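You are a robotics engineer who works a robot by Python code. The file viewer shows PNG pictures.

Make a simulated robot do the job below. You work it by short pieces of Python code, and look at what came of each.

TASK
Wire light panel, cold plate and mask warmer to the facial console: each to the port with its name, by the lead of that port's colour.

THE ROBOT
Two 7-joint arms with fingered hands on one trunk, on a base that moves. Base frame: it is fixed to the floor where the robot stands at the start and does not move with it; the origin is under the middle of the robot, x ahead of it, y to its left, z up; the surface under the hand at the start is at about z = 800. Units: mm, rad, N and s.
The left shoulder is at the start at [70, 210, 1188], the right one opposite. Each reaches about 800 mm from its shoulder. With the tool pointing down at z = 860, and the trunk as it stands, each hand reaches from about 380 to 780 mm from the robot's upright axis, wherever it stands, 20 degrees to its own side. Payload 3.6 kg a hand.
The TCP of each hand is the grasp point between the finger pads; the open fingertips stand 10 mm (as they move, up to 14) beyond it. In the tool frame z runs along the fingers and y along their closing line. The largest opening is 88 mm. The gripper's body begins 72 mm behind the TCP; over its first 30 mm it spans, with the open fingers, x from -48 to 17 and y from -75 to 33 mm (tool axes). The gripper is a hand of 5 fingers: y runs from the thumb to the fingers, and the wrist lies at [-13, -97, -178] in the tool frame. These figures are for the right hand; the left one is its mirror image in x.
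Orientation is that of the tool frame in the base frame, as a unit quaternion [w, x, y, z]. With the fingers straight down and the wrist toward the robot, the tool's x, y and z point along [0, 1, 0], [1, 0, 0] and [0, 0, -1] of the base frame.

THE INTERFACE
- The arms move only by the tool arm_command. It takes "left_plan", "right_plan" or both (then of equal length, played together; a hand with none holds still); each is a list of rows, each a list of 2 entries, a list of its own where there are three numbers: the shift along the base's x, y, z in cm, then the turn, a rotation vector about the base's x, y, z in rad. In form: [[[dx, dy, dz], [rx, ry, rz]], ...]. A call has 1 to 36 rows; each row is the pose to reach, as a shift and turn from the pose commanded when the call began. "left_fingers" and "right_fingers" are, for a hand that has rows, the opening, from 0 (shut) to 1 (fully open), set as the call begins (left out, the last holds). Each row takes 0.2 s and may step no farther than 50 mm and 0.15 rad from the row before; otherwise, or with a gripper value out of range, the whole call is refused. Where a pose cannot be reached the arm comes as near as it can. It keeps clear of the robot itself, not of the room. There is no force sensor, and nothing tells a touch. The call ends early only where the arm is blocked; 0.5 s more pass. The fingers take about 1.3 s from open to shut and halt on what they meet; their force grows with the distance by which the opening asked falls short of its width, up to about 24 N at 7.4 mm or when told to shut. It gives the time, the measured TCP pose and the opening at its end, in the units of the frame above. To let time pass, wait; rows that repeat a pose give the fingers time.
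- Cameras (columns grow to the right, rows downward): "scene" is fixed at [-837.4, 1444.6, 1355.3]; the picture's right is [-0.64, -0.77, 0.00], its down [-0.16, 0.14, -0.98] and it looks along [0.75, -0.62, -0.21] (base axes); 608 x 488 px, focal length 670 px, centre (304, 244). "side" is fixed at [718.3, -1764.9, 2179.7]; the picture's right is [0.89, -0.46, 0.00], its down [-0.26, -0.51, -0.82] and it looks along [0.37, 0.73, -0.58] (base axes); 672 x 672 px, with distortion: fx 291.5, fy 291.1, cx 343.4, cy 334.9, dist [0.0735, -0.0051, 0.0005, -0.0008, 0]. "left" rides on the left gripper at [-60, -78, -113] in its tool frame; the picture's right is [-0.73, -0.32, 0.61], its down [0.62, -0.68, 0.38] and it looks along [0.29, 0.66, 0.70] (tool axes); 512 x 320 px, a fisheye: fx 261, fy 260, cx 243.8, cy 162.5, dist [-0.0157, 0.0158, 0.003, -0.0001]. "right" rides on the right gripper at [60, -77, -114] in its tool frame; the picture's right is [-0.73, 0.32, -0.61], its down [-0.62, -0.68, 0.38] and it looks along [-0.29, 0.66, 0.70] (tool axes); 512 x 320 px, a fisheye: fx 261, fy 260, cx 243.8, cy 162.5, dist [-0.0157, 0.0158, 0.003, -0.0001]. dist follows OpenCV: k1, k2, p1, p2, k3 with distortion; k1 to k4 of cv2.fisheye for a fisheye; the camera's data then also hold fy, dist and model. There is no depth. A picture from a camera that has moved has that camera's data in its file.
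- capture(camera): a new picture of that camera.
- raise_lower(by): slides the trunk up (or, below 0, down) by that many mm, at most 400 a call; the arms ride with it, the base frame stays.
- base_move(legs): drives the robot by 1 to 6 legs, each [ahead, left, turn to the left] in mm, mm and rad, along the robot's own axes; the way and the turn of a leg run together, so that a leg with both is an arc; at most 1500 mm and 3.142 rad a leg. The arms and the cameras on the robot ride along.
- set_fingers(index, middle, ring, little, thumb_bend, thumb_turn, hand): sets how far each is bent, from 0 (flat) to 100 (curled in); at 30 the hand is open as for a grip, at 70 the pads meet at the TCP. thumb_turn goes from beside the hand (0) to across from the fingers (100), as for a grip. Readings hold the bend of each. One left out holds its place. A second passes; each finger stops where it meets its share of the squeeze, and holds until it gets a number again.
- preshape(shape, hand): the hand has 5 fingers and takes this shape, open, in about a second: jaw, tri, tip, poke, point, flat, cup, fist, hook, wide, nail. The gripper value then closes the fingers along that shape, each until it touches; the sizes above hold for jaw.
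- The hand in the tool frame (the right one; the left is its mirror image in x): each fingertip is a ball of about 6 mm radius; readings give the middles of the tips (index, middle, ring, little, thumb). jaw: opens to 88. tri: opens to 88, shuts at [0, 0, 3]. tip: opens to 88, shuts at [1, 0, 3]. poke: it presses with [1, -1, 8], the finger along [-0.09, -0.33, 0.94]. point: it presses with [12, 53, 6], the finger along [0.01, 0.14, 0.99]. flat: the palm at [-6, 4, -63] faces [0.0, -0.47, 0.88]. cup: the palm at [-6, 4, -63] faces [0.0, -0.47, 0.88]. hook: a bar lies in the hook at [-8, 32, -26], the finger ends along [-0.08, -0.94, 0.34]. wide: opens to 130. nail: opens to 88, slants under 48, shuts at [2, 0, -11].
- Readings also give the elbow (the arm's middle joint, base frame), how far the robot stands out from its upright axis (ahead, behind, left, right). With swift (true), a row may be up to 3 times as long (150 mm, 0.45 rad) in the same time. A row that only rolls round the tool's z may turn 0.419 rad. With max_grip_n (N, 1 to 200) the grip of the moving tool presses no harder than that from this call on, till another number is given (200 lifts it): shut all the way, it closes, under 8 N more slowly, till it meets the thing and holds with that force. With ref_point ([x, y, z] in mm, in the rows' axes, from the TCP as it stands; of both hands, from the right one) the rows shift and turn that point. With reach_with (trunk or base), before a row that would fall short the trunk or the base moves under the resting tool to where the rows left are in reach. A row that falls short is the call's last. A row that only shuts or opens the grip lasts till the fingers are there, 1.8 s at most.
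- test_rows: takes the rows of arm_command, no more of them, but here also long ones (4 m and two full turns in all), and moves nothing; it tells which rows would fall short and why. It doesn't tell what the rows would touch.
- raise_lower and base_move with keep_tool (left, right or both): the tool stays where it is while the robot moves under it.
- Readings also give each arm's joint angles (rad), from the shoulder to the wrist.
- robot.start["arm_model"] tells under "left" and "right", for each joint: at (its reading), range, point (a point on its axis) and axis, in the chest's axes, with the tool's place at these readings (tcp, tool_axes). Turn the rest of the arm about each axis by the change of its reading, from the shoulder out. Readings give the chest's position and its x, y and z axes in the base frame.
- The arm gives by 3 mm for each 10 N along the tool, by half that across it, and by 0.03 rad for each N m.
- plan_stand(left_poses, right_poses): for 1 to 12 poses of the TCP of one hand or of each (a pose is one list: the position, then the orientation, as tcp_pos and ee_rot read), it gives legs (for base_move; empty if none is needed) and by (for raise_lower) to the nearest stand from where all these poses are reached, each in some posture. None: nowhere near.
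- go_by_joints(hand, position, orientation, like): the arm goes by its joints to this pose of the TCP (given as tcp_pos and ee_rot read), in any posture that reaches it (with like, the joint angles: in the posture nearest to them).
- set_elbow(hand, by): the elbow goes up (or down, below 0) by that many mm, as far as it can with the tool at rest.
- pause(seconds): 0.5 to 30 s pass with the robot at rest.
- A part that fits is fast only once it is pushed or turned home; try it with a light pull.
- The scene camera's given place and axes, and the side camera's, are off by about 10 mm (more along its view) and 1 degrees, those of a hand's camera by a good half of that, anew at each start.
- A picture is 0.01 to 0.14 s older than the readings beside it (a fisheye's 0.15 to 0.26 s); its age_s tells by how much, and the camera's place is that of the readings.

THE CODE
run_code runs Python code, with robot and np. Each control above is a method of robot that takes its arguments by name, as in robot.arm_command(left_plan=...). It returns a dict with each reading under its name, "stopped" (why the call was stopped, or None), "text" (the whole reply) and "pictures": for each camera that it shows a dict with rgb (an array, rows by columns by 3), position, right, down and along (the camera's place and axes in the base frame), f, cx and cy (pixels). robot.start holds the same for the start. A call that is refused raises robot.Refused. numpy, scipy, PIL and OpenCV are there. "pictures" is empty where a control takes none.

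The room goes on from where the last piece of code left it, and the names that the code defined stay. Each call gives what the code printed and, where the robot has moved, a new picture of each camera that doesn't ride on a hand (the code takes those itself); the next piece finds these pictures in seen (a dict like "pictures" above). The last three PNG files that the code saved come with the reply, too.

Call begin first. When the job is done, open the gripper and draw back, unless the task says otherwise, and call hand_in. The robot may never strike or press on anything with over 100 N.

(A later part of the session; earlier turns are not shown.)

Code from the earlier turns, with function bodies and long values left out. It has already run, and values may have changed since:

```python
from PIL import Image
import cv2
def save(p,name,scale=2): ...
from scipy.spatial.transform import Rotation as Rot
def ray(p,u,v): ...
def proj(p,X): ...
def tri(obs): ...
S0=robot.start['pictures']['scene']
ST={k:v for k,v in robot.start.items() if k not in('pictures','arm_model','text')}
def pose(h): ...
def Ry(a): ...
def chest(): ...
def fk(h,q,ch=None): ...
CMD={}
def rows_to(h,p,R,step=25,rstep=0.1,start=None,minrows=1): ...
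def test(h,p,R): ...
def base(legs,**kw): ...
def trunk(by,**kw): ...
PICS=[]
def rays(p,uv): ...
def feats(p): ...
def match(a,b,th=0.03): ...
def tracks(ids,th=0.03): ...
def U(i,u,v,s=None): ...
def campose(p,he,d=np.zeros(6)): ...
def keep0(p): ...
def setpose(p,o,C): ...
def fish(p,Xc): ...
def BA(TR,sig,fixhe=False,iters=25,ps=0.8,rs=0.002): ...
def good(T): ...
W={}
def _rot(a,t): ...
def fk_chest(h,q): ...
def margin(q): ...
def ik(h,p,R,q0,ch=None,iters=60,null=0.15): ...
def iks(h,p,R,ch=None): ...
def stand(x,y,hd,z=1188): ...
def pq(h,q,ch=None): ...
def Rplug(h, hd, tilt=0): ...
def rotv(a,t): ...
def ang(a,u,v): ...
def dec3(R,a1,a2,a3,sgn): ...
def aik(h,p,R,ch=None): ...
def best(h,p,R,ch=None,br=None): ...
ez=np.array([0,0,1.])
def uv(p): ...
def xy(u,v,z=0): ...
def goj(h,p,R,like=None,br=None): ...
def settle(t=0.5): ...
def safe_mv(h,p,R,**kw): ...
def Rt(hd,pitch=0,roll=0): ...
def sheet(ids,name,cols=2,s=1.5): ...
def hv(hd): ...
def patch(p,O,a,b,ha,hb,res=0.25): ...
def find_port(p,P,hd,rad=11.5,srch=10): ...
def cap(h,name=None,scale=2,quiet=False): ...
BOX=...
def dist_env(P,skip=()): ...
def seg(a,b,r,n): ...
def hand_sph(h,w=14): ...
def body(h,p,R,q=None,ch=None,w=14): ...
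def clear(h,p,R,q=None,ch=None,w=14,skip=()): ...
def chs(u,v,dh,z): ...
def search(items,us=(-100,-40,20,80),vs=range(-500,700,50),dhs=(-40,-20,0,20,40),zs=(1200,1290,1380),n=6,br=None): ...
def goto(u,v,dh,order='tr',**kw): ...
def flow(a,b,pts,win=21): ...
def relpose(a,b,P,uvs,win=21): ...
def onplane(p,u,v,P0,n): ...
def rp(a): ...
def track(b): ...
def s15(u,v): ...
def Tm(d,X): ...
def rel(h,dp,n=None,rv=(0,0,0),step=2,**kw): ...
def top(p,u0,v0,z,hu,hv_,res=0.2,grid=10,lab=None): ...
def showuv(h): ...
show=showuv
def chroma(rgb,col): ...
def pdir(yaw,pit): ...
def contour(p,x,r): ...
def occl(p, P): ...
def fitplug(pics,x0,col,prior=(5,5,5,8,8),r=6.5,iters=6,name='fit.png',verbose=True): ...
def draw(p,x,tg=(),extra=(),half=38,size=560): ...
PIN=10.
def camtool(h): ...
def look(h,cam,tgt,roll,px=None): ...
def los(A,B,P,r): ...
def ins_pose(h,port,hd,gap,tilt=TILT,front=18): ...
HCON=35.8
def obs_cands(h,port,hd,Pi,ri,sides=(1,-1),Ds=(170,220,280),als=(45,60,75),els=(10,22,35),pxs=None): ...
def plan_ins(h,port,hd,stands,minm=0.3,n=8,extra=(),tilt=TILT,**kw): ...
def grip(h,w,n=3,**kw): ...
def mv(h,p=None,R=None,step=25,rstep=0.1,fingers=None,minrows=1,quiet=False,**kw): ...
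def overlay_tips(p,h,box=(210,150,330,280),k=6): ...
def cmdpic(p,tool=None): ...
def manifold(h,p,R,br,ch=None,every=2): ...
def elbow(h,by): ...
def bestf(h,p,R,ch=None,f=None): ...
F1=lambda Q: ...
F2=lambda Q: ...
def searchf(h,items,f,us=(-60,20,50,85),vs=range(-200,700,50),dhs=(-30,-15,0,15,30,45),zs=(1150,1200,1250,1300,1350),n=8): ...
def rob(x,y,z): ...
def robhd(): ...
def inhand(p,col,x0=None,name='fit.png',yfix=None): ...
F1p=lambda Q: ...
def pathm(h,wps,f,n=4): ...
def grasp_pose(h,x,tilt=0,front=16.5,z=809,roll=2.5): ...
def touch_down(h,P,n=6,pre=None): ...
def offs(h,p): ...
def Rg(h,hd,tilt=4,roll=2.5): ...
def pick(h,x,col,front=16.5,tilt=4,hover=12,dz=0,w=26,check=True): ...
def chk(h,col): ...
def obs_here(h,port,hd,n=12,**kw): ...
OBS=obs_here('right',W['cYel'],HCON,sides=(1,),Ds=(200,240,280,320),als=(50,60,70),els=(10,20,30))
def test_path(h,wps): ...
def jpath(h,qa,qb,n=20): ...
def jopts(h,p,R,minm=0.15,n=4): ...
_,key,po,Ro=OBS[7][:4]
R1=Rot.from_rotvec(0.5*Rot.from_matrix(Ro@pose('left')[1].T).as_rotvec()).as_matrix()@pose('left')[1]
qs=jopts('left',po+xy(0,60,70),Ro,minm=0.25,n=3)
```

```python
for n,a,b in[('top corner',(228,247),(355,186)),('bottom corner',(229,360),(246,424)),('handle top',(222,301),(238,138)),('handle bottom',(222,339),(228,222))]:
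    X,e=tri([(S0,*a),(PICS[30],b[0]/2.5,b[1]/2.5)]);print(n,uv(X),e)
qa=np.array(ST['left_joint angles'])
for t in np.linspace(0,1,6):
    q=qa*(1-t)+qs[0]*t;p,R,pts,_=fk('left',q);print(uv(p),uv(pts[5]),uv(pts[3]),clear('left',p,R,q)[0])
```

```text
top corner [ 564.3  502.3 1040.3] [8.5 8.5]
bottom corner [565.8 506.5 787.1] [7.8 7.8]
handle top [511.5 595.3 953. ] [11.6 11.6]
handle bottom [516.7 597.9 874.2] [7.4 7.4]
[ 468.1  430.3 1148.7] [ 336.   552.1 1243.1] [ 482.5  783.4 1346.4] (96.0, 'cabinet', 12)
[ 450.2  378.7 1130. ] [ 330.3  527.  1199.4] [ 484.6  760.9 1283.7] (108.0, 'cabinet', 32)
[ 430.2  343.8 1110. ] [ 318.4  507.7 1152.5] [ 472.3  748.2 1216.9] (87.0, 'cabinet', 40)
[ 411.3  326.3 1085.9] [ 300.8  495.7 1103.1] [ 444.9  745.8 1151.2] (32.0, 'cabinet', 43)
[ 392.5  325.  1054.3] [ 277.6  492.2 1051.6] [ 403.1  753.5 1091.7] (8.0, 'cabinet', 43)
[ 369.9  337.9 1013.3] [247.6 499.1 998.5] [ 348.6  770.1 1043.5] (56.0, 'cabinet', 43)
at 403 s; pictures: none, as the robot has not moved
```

```python
BOX['cabinet']=[700,690,170,195,1050,0];BOX['handle']=[520,595,25,20,965,0];BOX['ltable']=[620,1000,220,545,795,0]
print(jpath('left',qa,qs[1]))
goj('left',po+xy(0,60,70),Ro,like=qs[1])
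if safe_mv('left',po,Ro,step=15):
    settle();pl=cap('left','left.png',2.5);pr=chk('right','yellow')
```

```text
(119, 71, 61, 0)
   [0.43, 0.36, -1.33, 1.78, -1.36, -1.01, 1.31] m 0.41 elb [  22.9  844.8 1032.1]
left uv [ 370.3  338.  1012.3] cmd [ 369.8  337.9 1013.4] w 13.0 q [0.4, 0.35, -1.31, 1.78, -1.39, -0.99, 1.31]
left uv [370.  278.1 942.5] cmd [369.8 277.9 943.4] w 13.0 q [0.46, 0.11, -1.36, 1.28, -1.55, -1.0, 1.61]
pic 114 left [101.9 416.  894. ]
in hand: F [15.8 -4.1  2.1] on y=-3.3: [15.3 -3.3  3.3] dir [1.0, -0.004, 0.002]
   width 8.1
at 408 s; pictures: scene, side, left.png, fit.png
```

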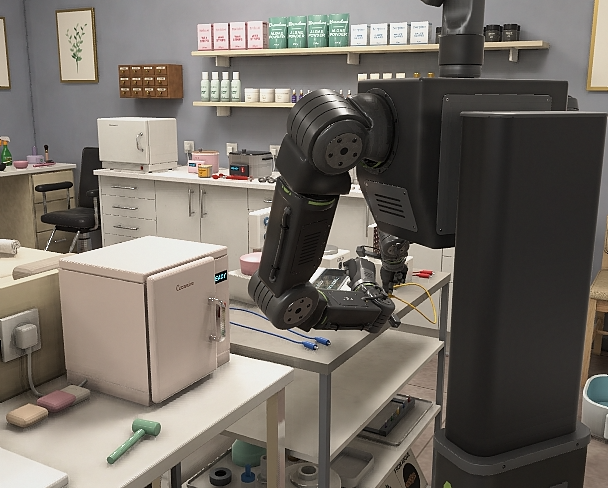

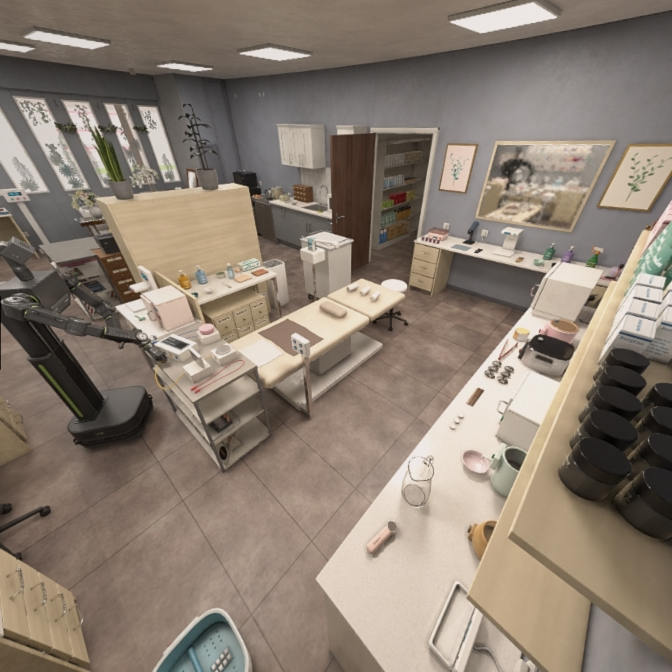

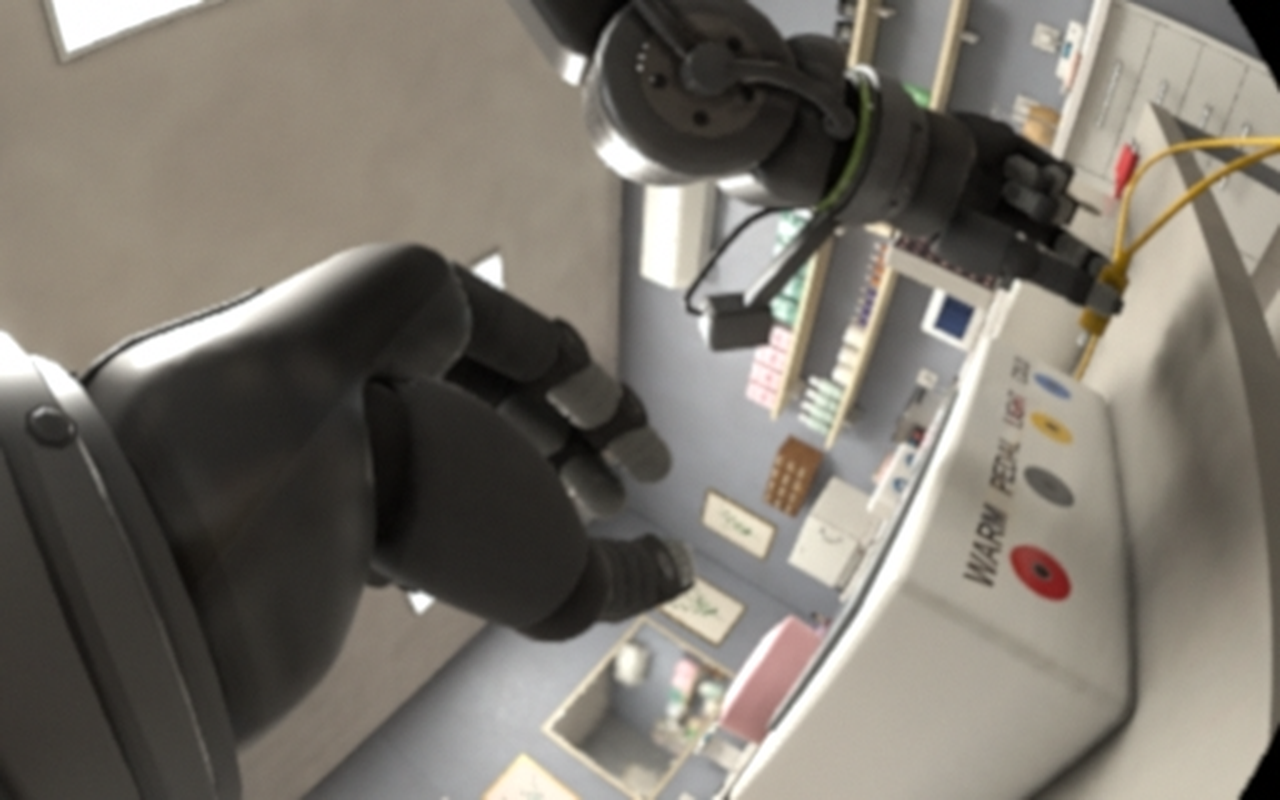

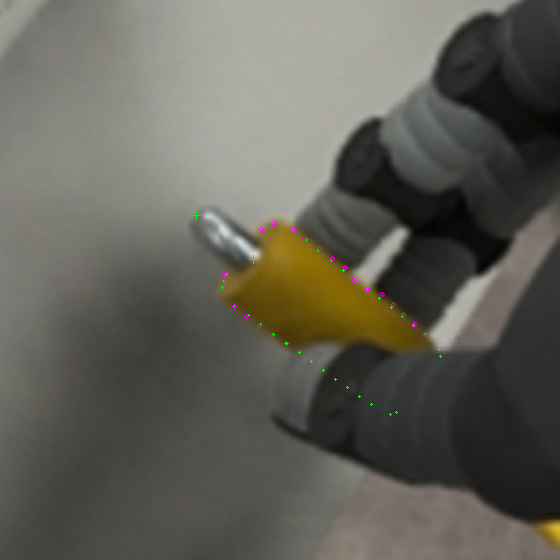

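```python
def shift_to(p,P,q):
    # move the camera across its ray so that P falls on pixel q
    p=dict(p);o,d=ray(p,*q);w=np.array(P)-o;s=w-(w@d)*d;p['position']=o+s;return p,s
def port_fix(p,P,hd,others=(),srch=10):
    Q,q,c,im=find_port(p,P,hd,srch=srch);p2,s=shift_to(p,P,q)
    Q,q,c,im=find_port(p2,P,hd,srch=3);p2,s2=shift_to(p2,P,q)
    print('  ',p['hand'],'port corr %.2f shift'%c,uv(s+s2));return p2,im,c
def portframe(hd):return np.stack([hv(hd),hv(hd+90),ez],0)
def report(x,P,hd):
    M=portframe(hd);d=pdir(x[3],x[4]);print('   F (ahead,left,up)',M@(x[:3]-P),'tip',M@(x[:3]+d*PIN-P),'yaw err %.1f pitch %.1f'%(x[3]-hd,x[4]))
def guess(h,Ft=(16,-3.5,3.5),dt=(1,0,0.03)):
    t,R=pose(h);sg=np.array([1 if h=='right' else -1,1,1]);d=R@(np.array(dt)*sg);d/=np.linalg.norm(d)
    return np.array(list(t+R@(np.array(Ft)*sg))+[np.degrees(np.arctan2(d[1],d[0])),np.degrees(np.arcsin(d[2]))])
def measure(h,P,hd,col,own=True):
    o='left' if h=='right' else 'right';settle();a=cap(h,quiet=True);b=cap(o,quiet=True);ims=[]
    if own:a2,im,c=port_fix(a,P,hd);ims.append(im)
    else:a2=a
    b2,im,c=port_fix(b,P,hd);ims.append(im)
    x=fitplug([a2,b2],guess(h),col,prior=(5,5,5,4,6),name=None,verbose=True);report(x,P,hd)
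    Image.fromarray(np.hstack([draw(a2,x,extra=[P],half=45,size=520),draw(b2,x,extra=[P],half=45,size=520),np.vstack([cv2.resize(i,(260,260)) for i in (ims*2)[:2]])])).save('fit.png')
    return x,a2,b2
P=W['cYel'];HD=HCON
tp=P-hv(HD)*(70+26)+ez*2.5+hv(HD+90)*(-3.4)
safe_mv('right',tp,Rg('right',HD,3),step=8)
x,a2,b2=measure('right',P,HD,'yellow');save(a2,'right.png',2.5)
```

```text
right uv [334.8  65.1 844.2] cmd [333.8  63.2 842.1] w 7.2 q [1.3, 0.55, -2.14, 1.17, -2.46, 0.87, -1.1]
   right port corr 0.94 shift [ 0.8 -1.8  1.6]
   left port corr 0.93 shift [1.4 0.7 1.2]
plug F uv [349.7  71.5 840.6] yaw 38.2 pitch 1.8 r 6.73 n [19, 19] rms 0.17
   F (ahead,left,up) [-78.6   0.7   1. ] tip [-68.6   1.1   1.3] yaw err 2.4 pitch 1.8
at 410 s; pictures: scene, side, fit.png, right.png
```

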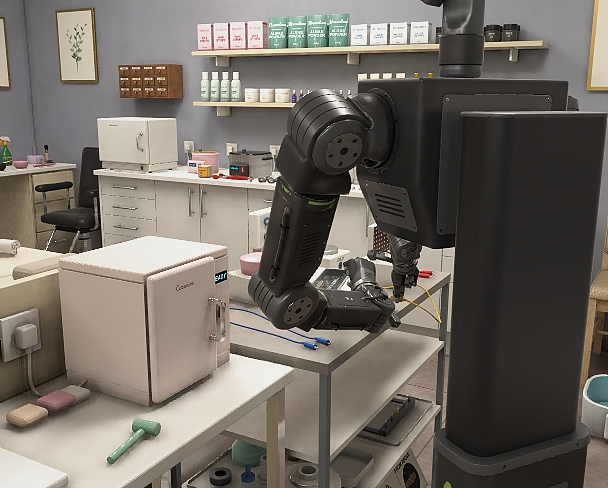

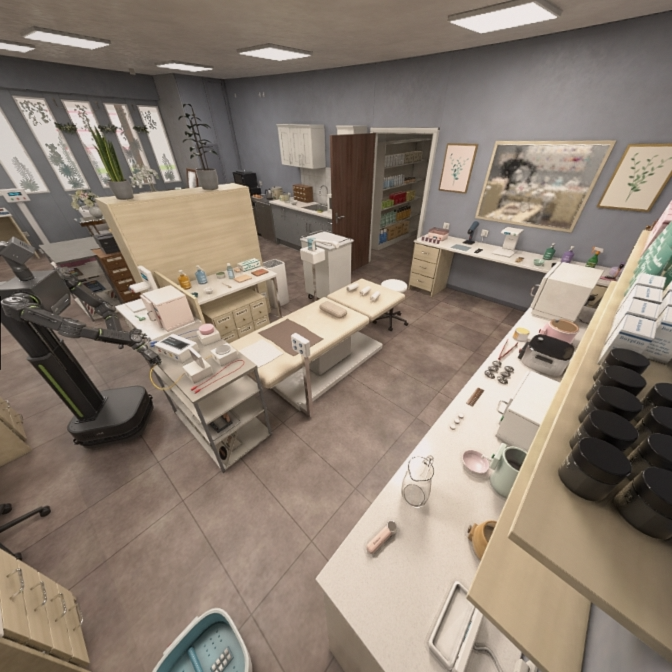

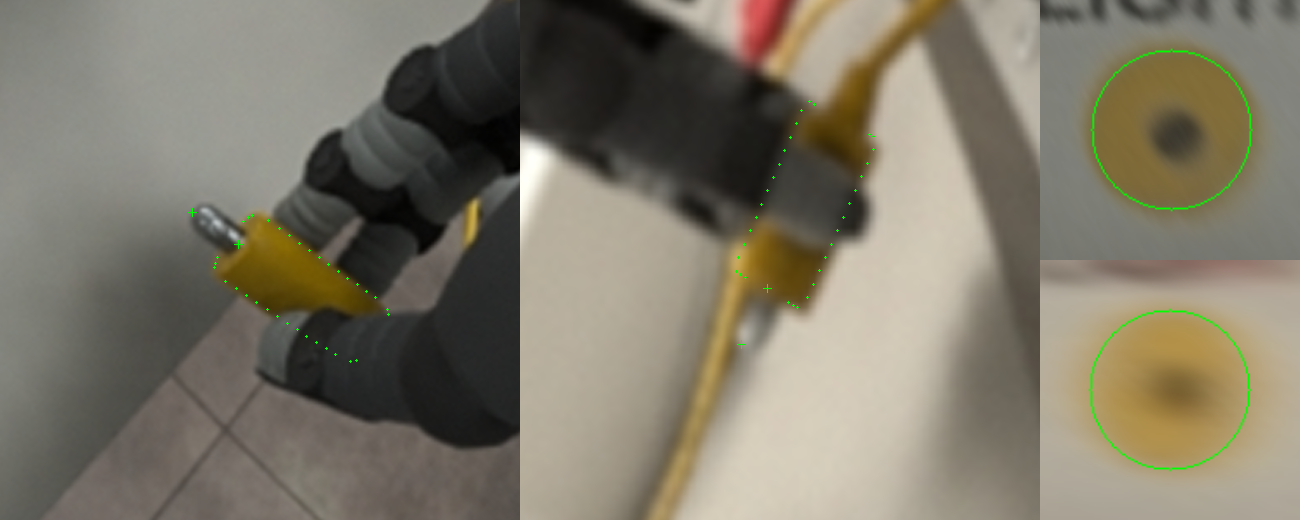

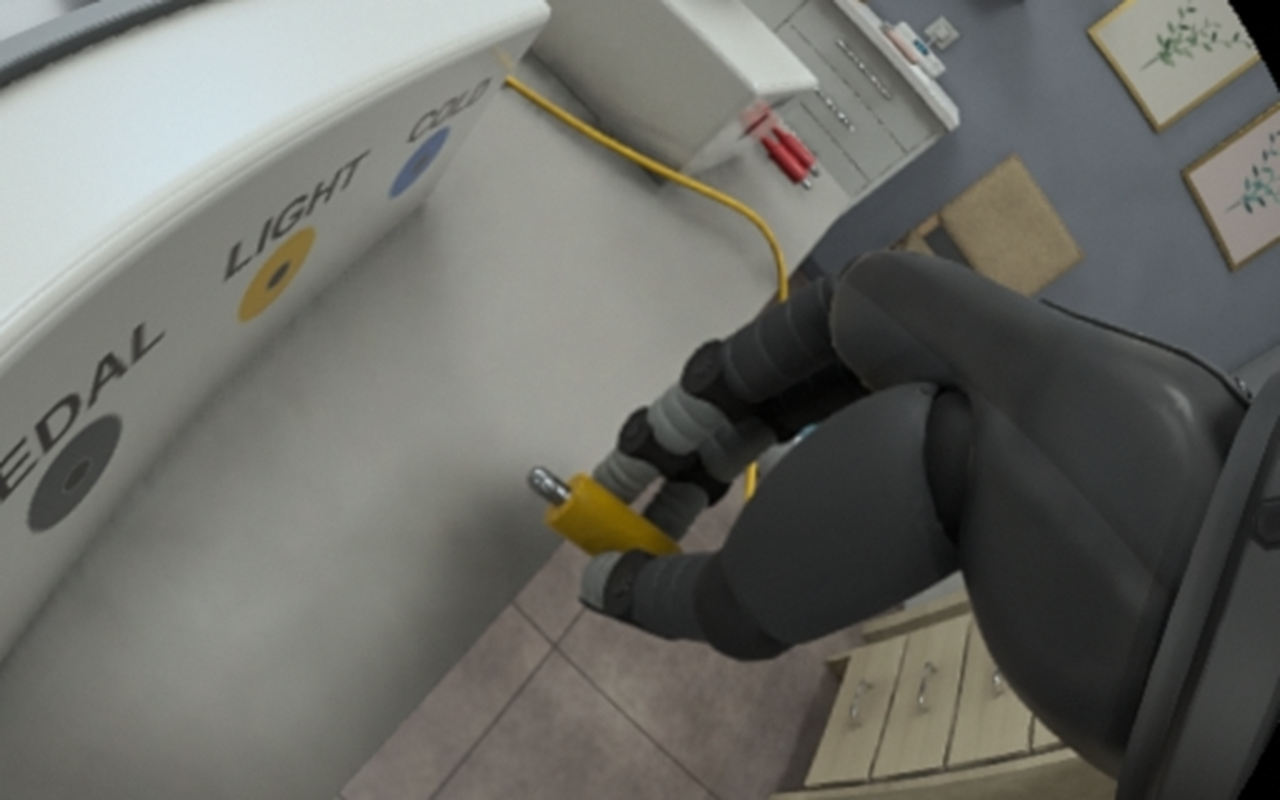

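```python
def adv(h,hd,a=0,l=0,u=0,yaw=0,pit=0,step=3,about=26,**kw):
    # shift in the port's frame, turning about the pin's tip
    rv=np.radians(yaw)*ez-np.radians(pit)*hv(hd+90);r=hv(hd)*about
    dp=portframe(hd).T@[a,l,u]+r-Rot.from_rotvec(rv).as_matrix()@r
    return rel(h,dp,rv=rv,step=step,**kw)
adv('right',HD,a=58,l=-0.6,u=-0.4,yaw=-1.5,pit=-0.7,step=4)
x,a3,b3=measure('right',P,HD,'yellow',own=False);show('right');save(a3,'right.png',2.5)
```

```text
left port corr 0.92 shift [1.4 0.8 0.9]
plug F uv [403.6  86.6 839.7] yaw 35.3 pitch 1.5 r 6.62 n [22, 20] rms 0.29
   F (ahead,left,up) [-22.5   2.    0.1] tip [-12.6   1.9   0.4] yaw err -0.5 pitch 1.5
right uv [388.5  80.1 843.1] cmd [390.   77.6 842. ] w 7.3 q [1.25, 0.35, -2.09, 0.9, -2.32, 0.87, -1.23]
at 414 s; pictures: scene, side, fit.png, right.png
```

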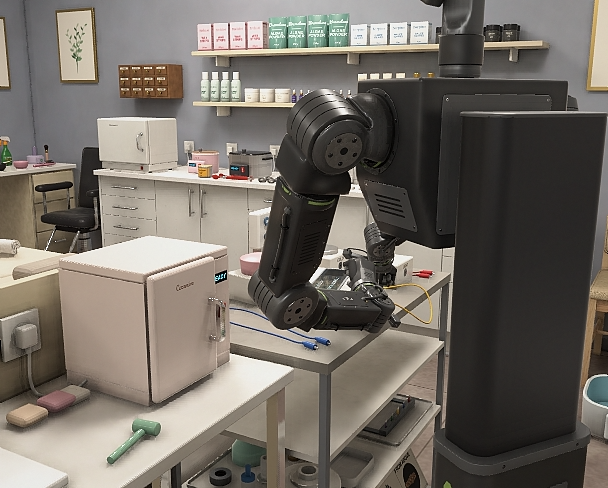

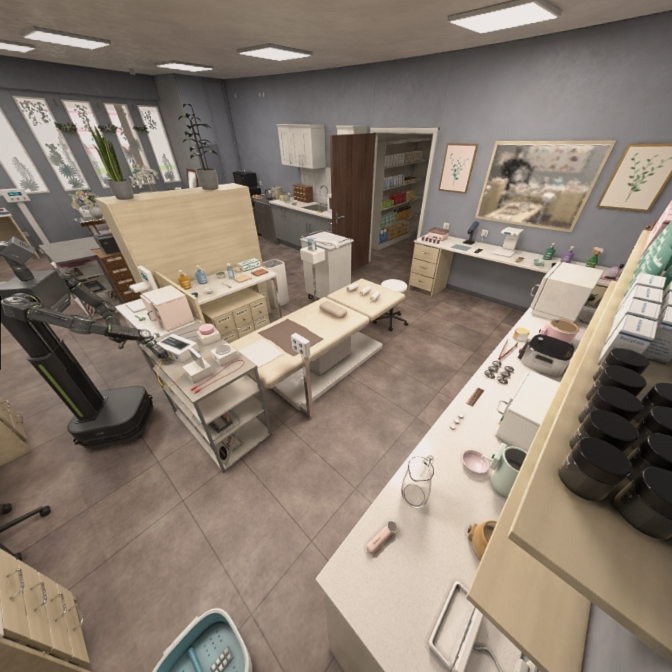

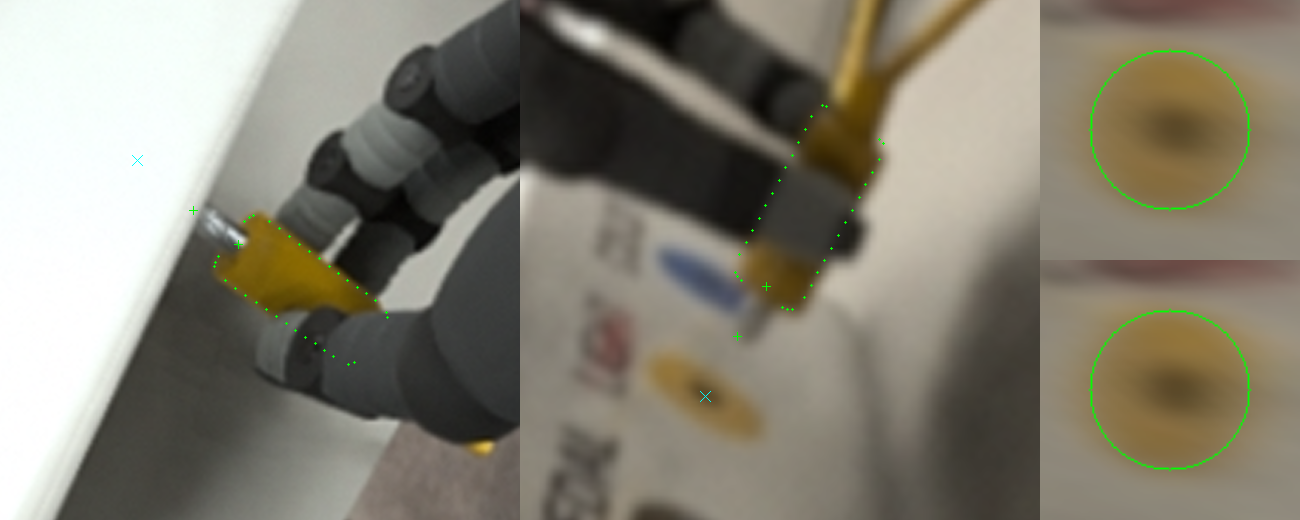

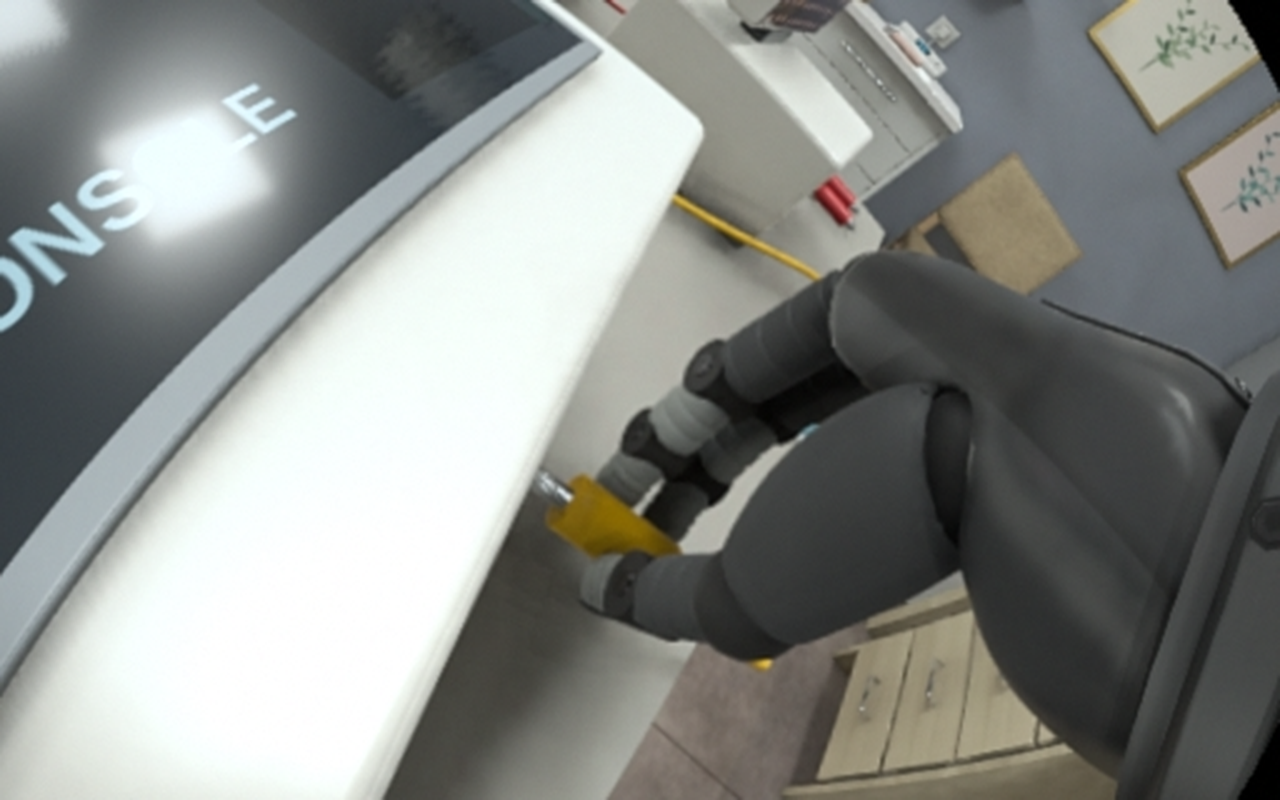

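```python
def view(h,P,hd,b_ref=None,half=40,size=480):
    o='left' if h=='right' else 'right';settle();a=cap(h,quiet=True);b=cap(o,quiet=True)
    if b_ref is not None:b=dict(b);setpose(b,b_ref['position'],np.stack([b_ref['right'],b_ref['down'],b_ref['along']],1))
    # upright side view on the vertical plane through the port's axis
    im,_=patch(b,P-hv(hd)*20,hv(hd)*(1 if (b['position']-P)@hv(hd+90)<0 else -1),-ez,45,30,0.15)
    sg=1 if (b['position']-P)@hv(hd+90)<0 else -1;cx=int((45+sg*20)/0.15);cy=int(30/0.15)
    for yy in(0,cy*2-15):cv2.line(im,(cx,yy),(cx,yy+15),(0,255,0),1)
    for xx in(0,im.shape[1]-15):cv2.line(im,(xx,cy),(xx+15,cy),(0,255,0),1)
    cv2.circle(im,(cx,cy),1,(0,255,255),-1)
    c=proj(a,guess(h)[:3]).astype(int);own=cv2.resize(np.ascontiguousarray(a['rgb'][c[1]-40:c[1]+40,c[0]-40:c[0]+60]),(501,401),interpolation=cv2.INTER_CUBIC)
    t=pose(h)[0];print('  tcp',portframe(hd)@(t-P),'cmd',portframe(hd)@(CMD[h][0]-P),'w',ST[h+'_width'])
    return np.hstack([im,own]),a,b
ims=[]
adv('right',HD,a=9,u=0.4,step=2);ims.append(view('right',P,HD,b3)[0])
adv('right',HD,a=4,step=1);ims.append(view('right',P,HD,b3)[0])
adv('right',HD,a=3,step=1);ims.append(view('right',P,HD,b3)[0])
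Image.fromarray(np.vstack(ims)).save('a.png')
```

```text
tcp [-30.1  -1.2   5.1] cmd [-29.   -3.3   2.8] w 7.3
  tcp [-25.9  -1.8   4.2] cmd [-25.   -3.3   2.8] w 7.3
  tcp [-22.7  -2.3   3.7] cmd [-22.   -3.3   2.8] w 6.8
at 420 s; pictures: scene, side, a.png
```

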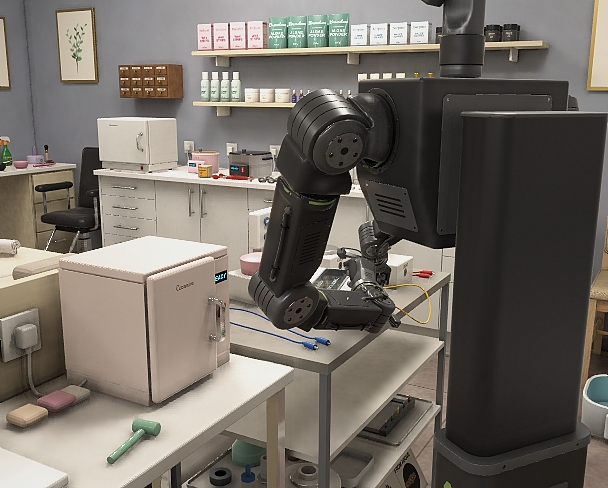

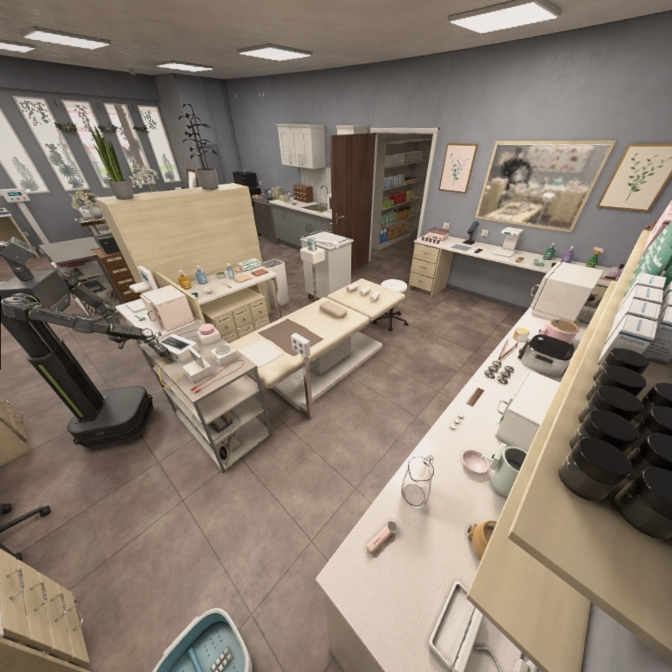

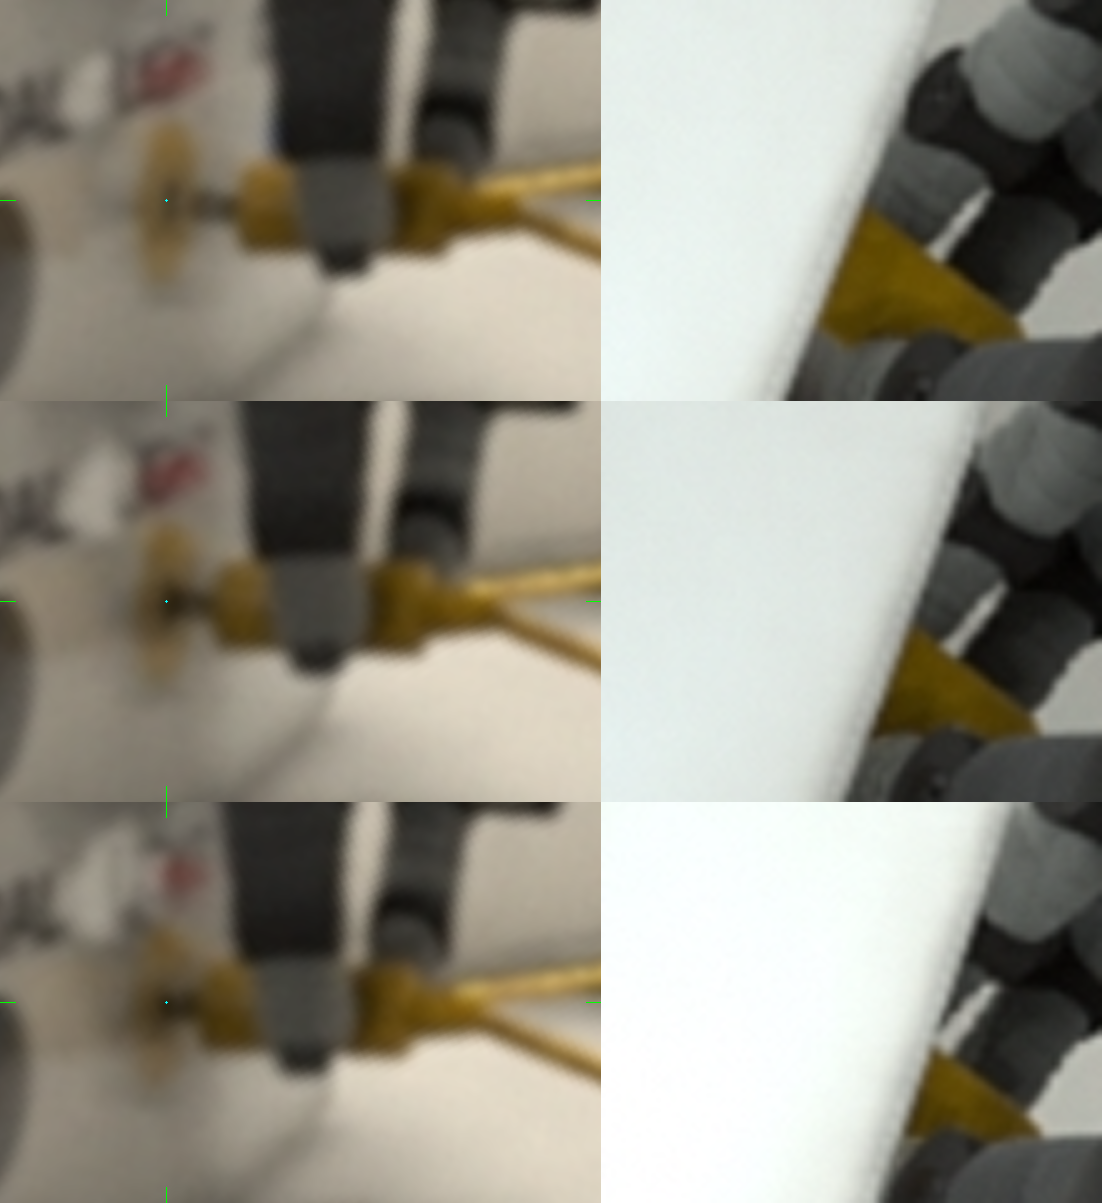

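```python
ims=[]
for s in(3,3,2):
    adv('right',HD,a=s,step=1);ims.append(view('right',P,HD,b3)[0])
Image.fromarray(np.vstack(ims)).save('a.png');print(ST['right_fingertips'])
```

```text
tcp [-21.2  -3.2   2.5] cmd [-19.   -3.3   2.8] w 6.5
  tcp [-20.3  -2.6   3.5] cmd [-16.   -3.3   2.8] w 7.5
  tcp [-17.8  -2.5   3.7] cmd [-14.   -3.3   2.8] w 7.6
[[7.8, 7.1, 3.3], [-7.1, 7.0, 3.2], [-20.2, -3.7, -54.5], [-31.2, -4.2, -58.8], [0.7, -15.1, 3.1]]
at 424 s; pictures: scene, side, a.png
```

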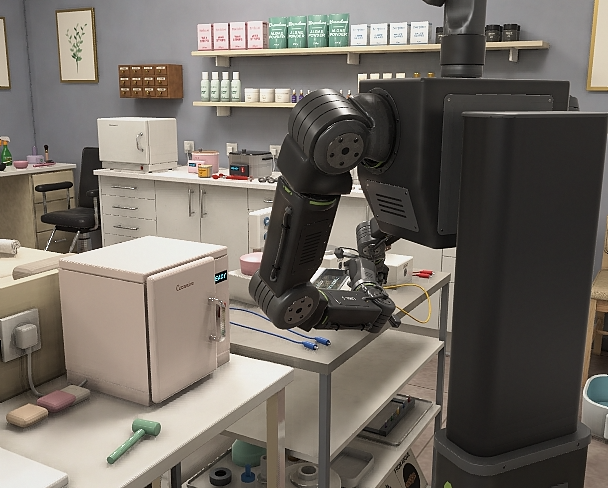

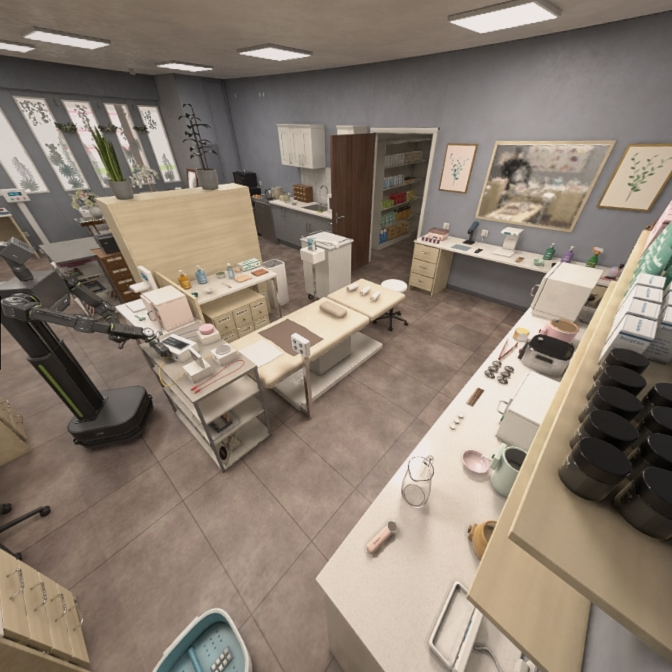

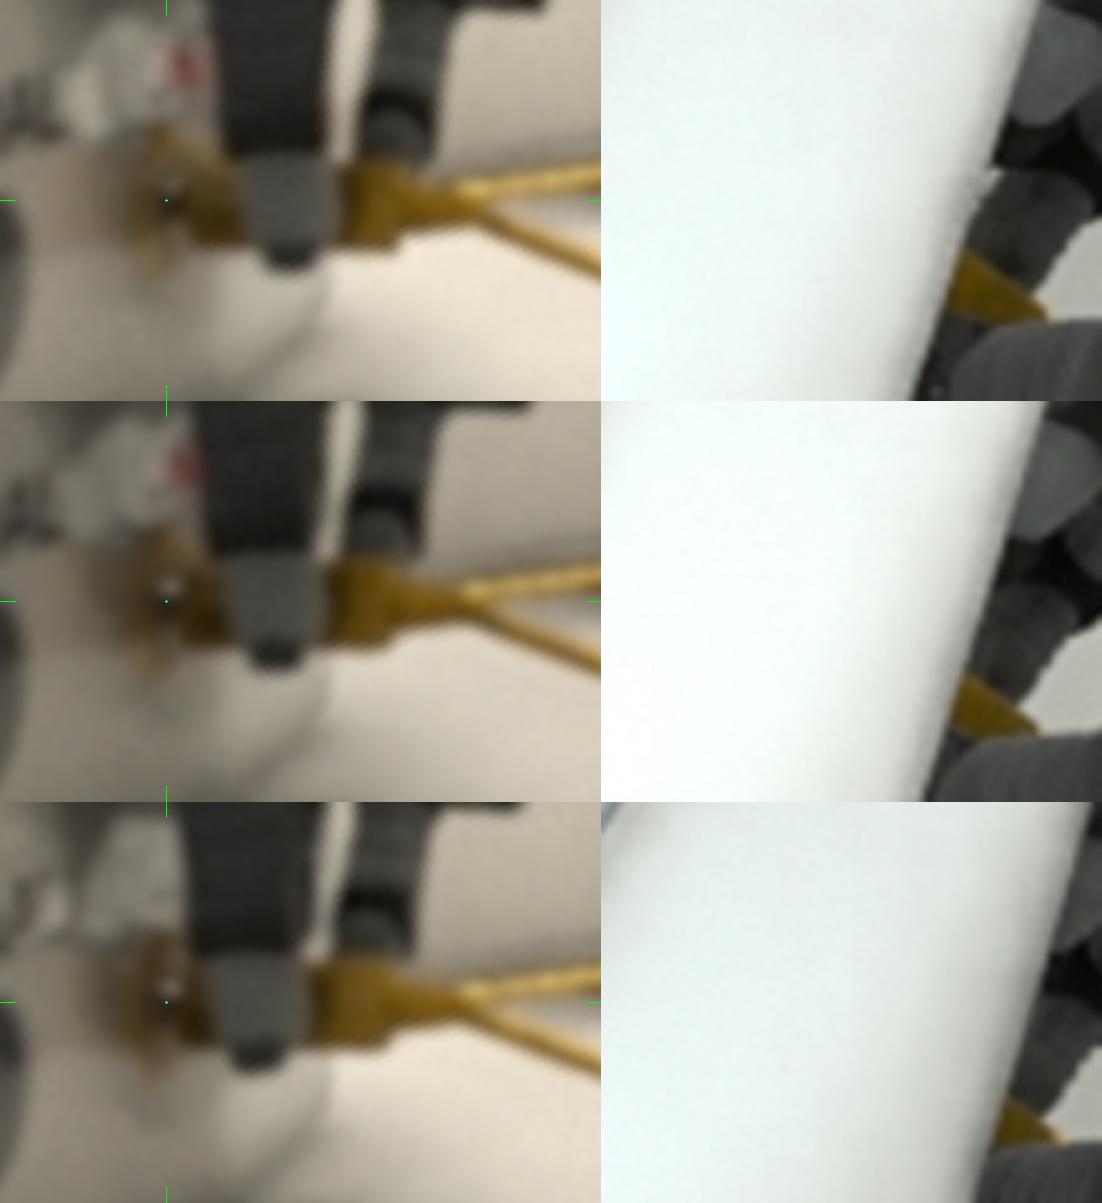

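```python
ims=[]
adv('right',HD,a=-2.5,step=1);ims.append(view('right',P,HD,b3)[0])
grip('right',17,n=3);ims.append(view('right',P,HD,b3)[0])
adv('right',HD,a=-5.5,step=1);ims.append(view('right',P,HD,b3)[0])
Image.fromarray(np.vstack(ims)).save('a.png')
```

```text
tcp [-19.2  -0.5   3.8] cmd [-16.5  -3.3   2.8] w 7.8
grip 17.1 [62.0, 63.0, 96.0, 98.0, 62.0, 100.0] [7.1, 15.1, 3.5] [-6.7, 14.0, 3.3] [0.4, -16.3, 1.4]
  tcp [-17.4  -2.3   4.8] cmd [-16.5  -3.3   2.8] w 17.1
  tcp [-22.4  -0.2   4.6] cmd [-22.   -3.3   2.8] w 18.1
at 430 s; pictures: scene, side, a.png
```

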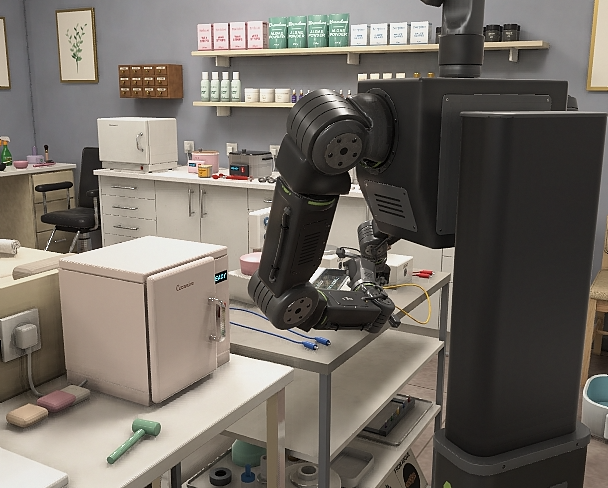

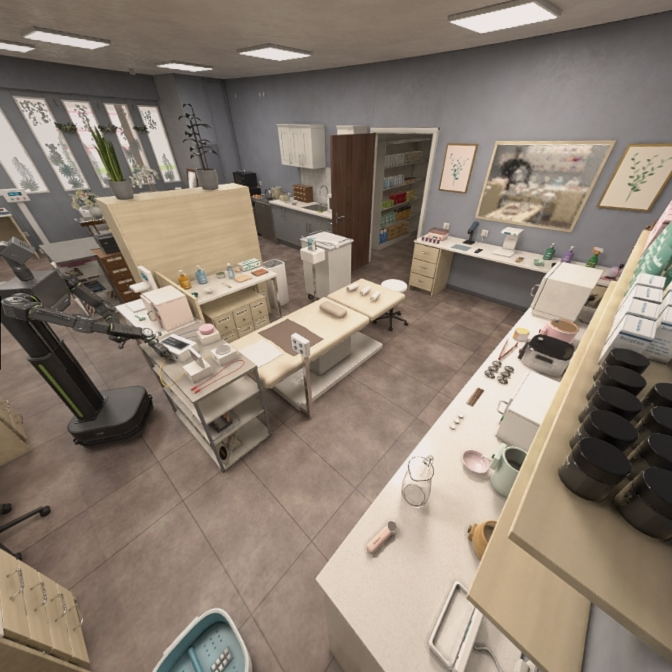

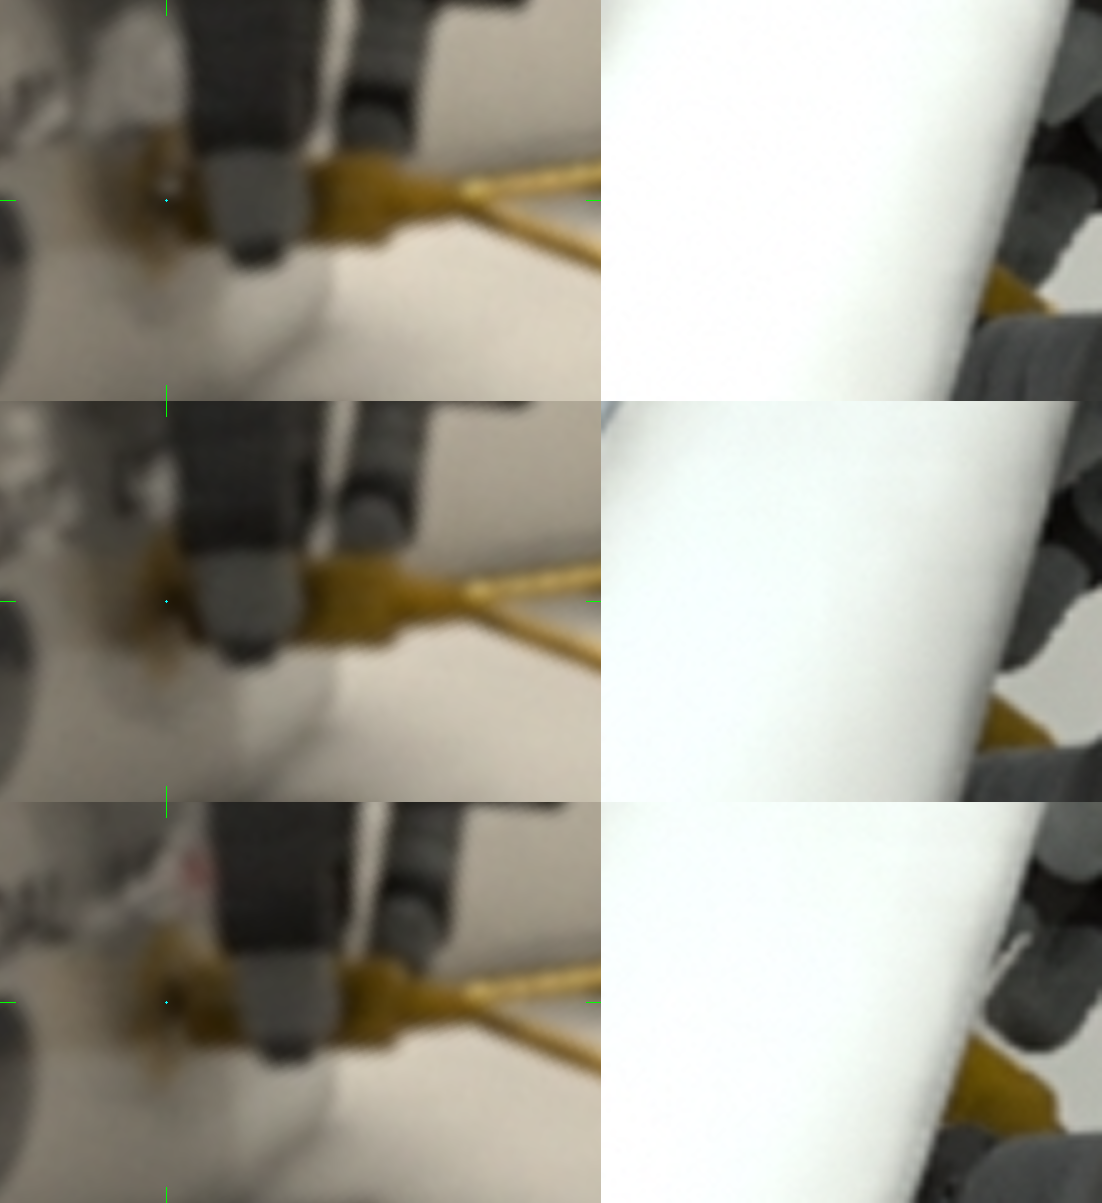

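```python
ims=[]
adv('right',HD,u=-2,step=1)
grip('right',0,n=5,max_grip_n=24);ims.append(view('right',P,HD,b3)[0])
for s in(3,2,2):
    adv('right',HD,a=s,step=1);ims.append(view('right',P,HD,b3)[0])
Image.fromarray(np.vstack(ims)).save('a.png')
```

```text
grip 6.7 [70.0, 69.0, 100.0, 100.0, 62.0, 100.0] [4.8, 7.2, 4.0] [-7.1, 6.9, 2.5] [-1.1, -13.7, 2.6]
  tcp [-21.9  -1.5   1.9] cmd [-22.   -3.3   0.8] w 6.6
  tcp [-21.9  -2.    1.8] cmd [-19.   -3.3   0.8] w 6.6
  tcp [-20.   -2.1   1.3] cmd [-17.   -3.3   0.8] w 6.6
  tcp [-19.6  -2.    1.6] cmd [-15.   -3.3   0.8] w 6.6
at 437 s; pictures: scene, side, a.png
```

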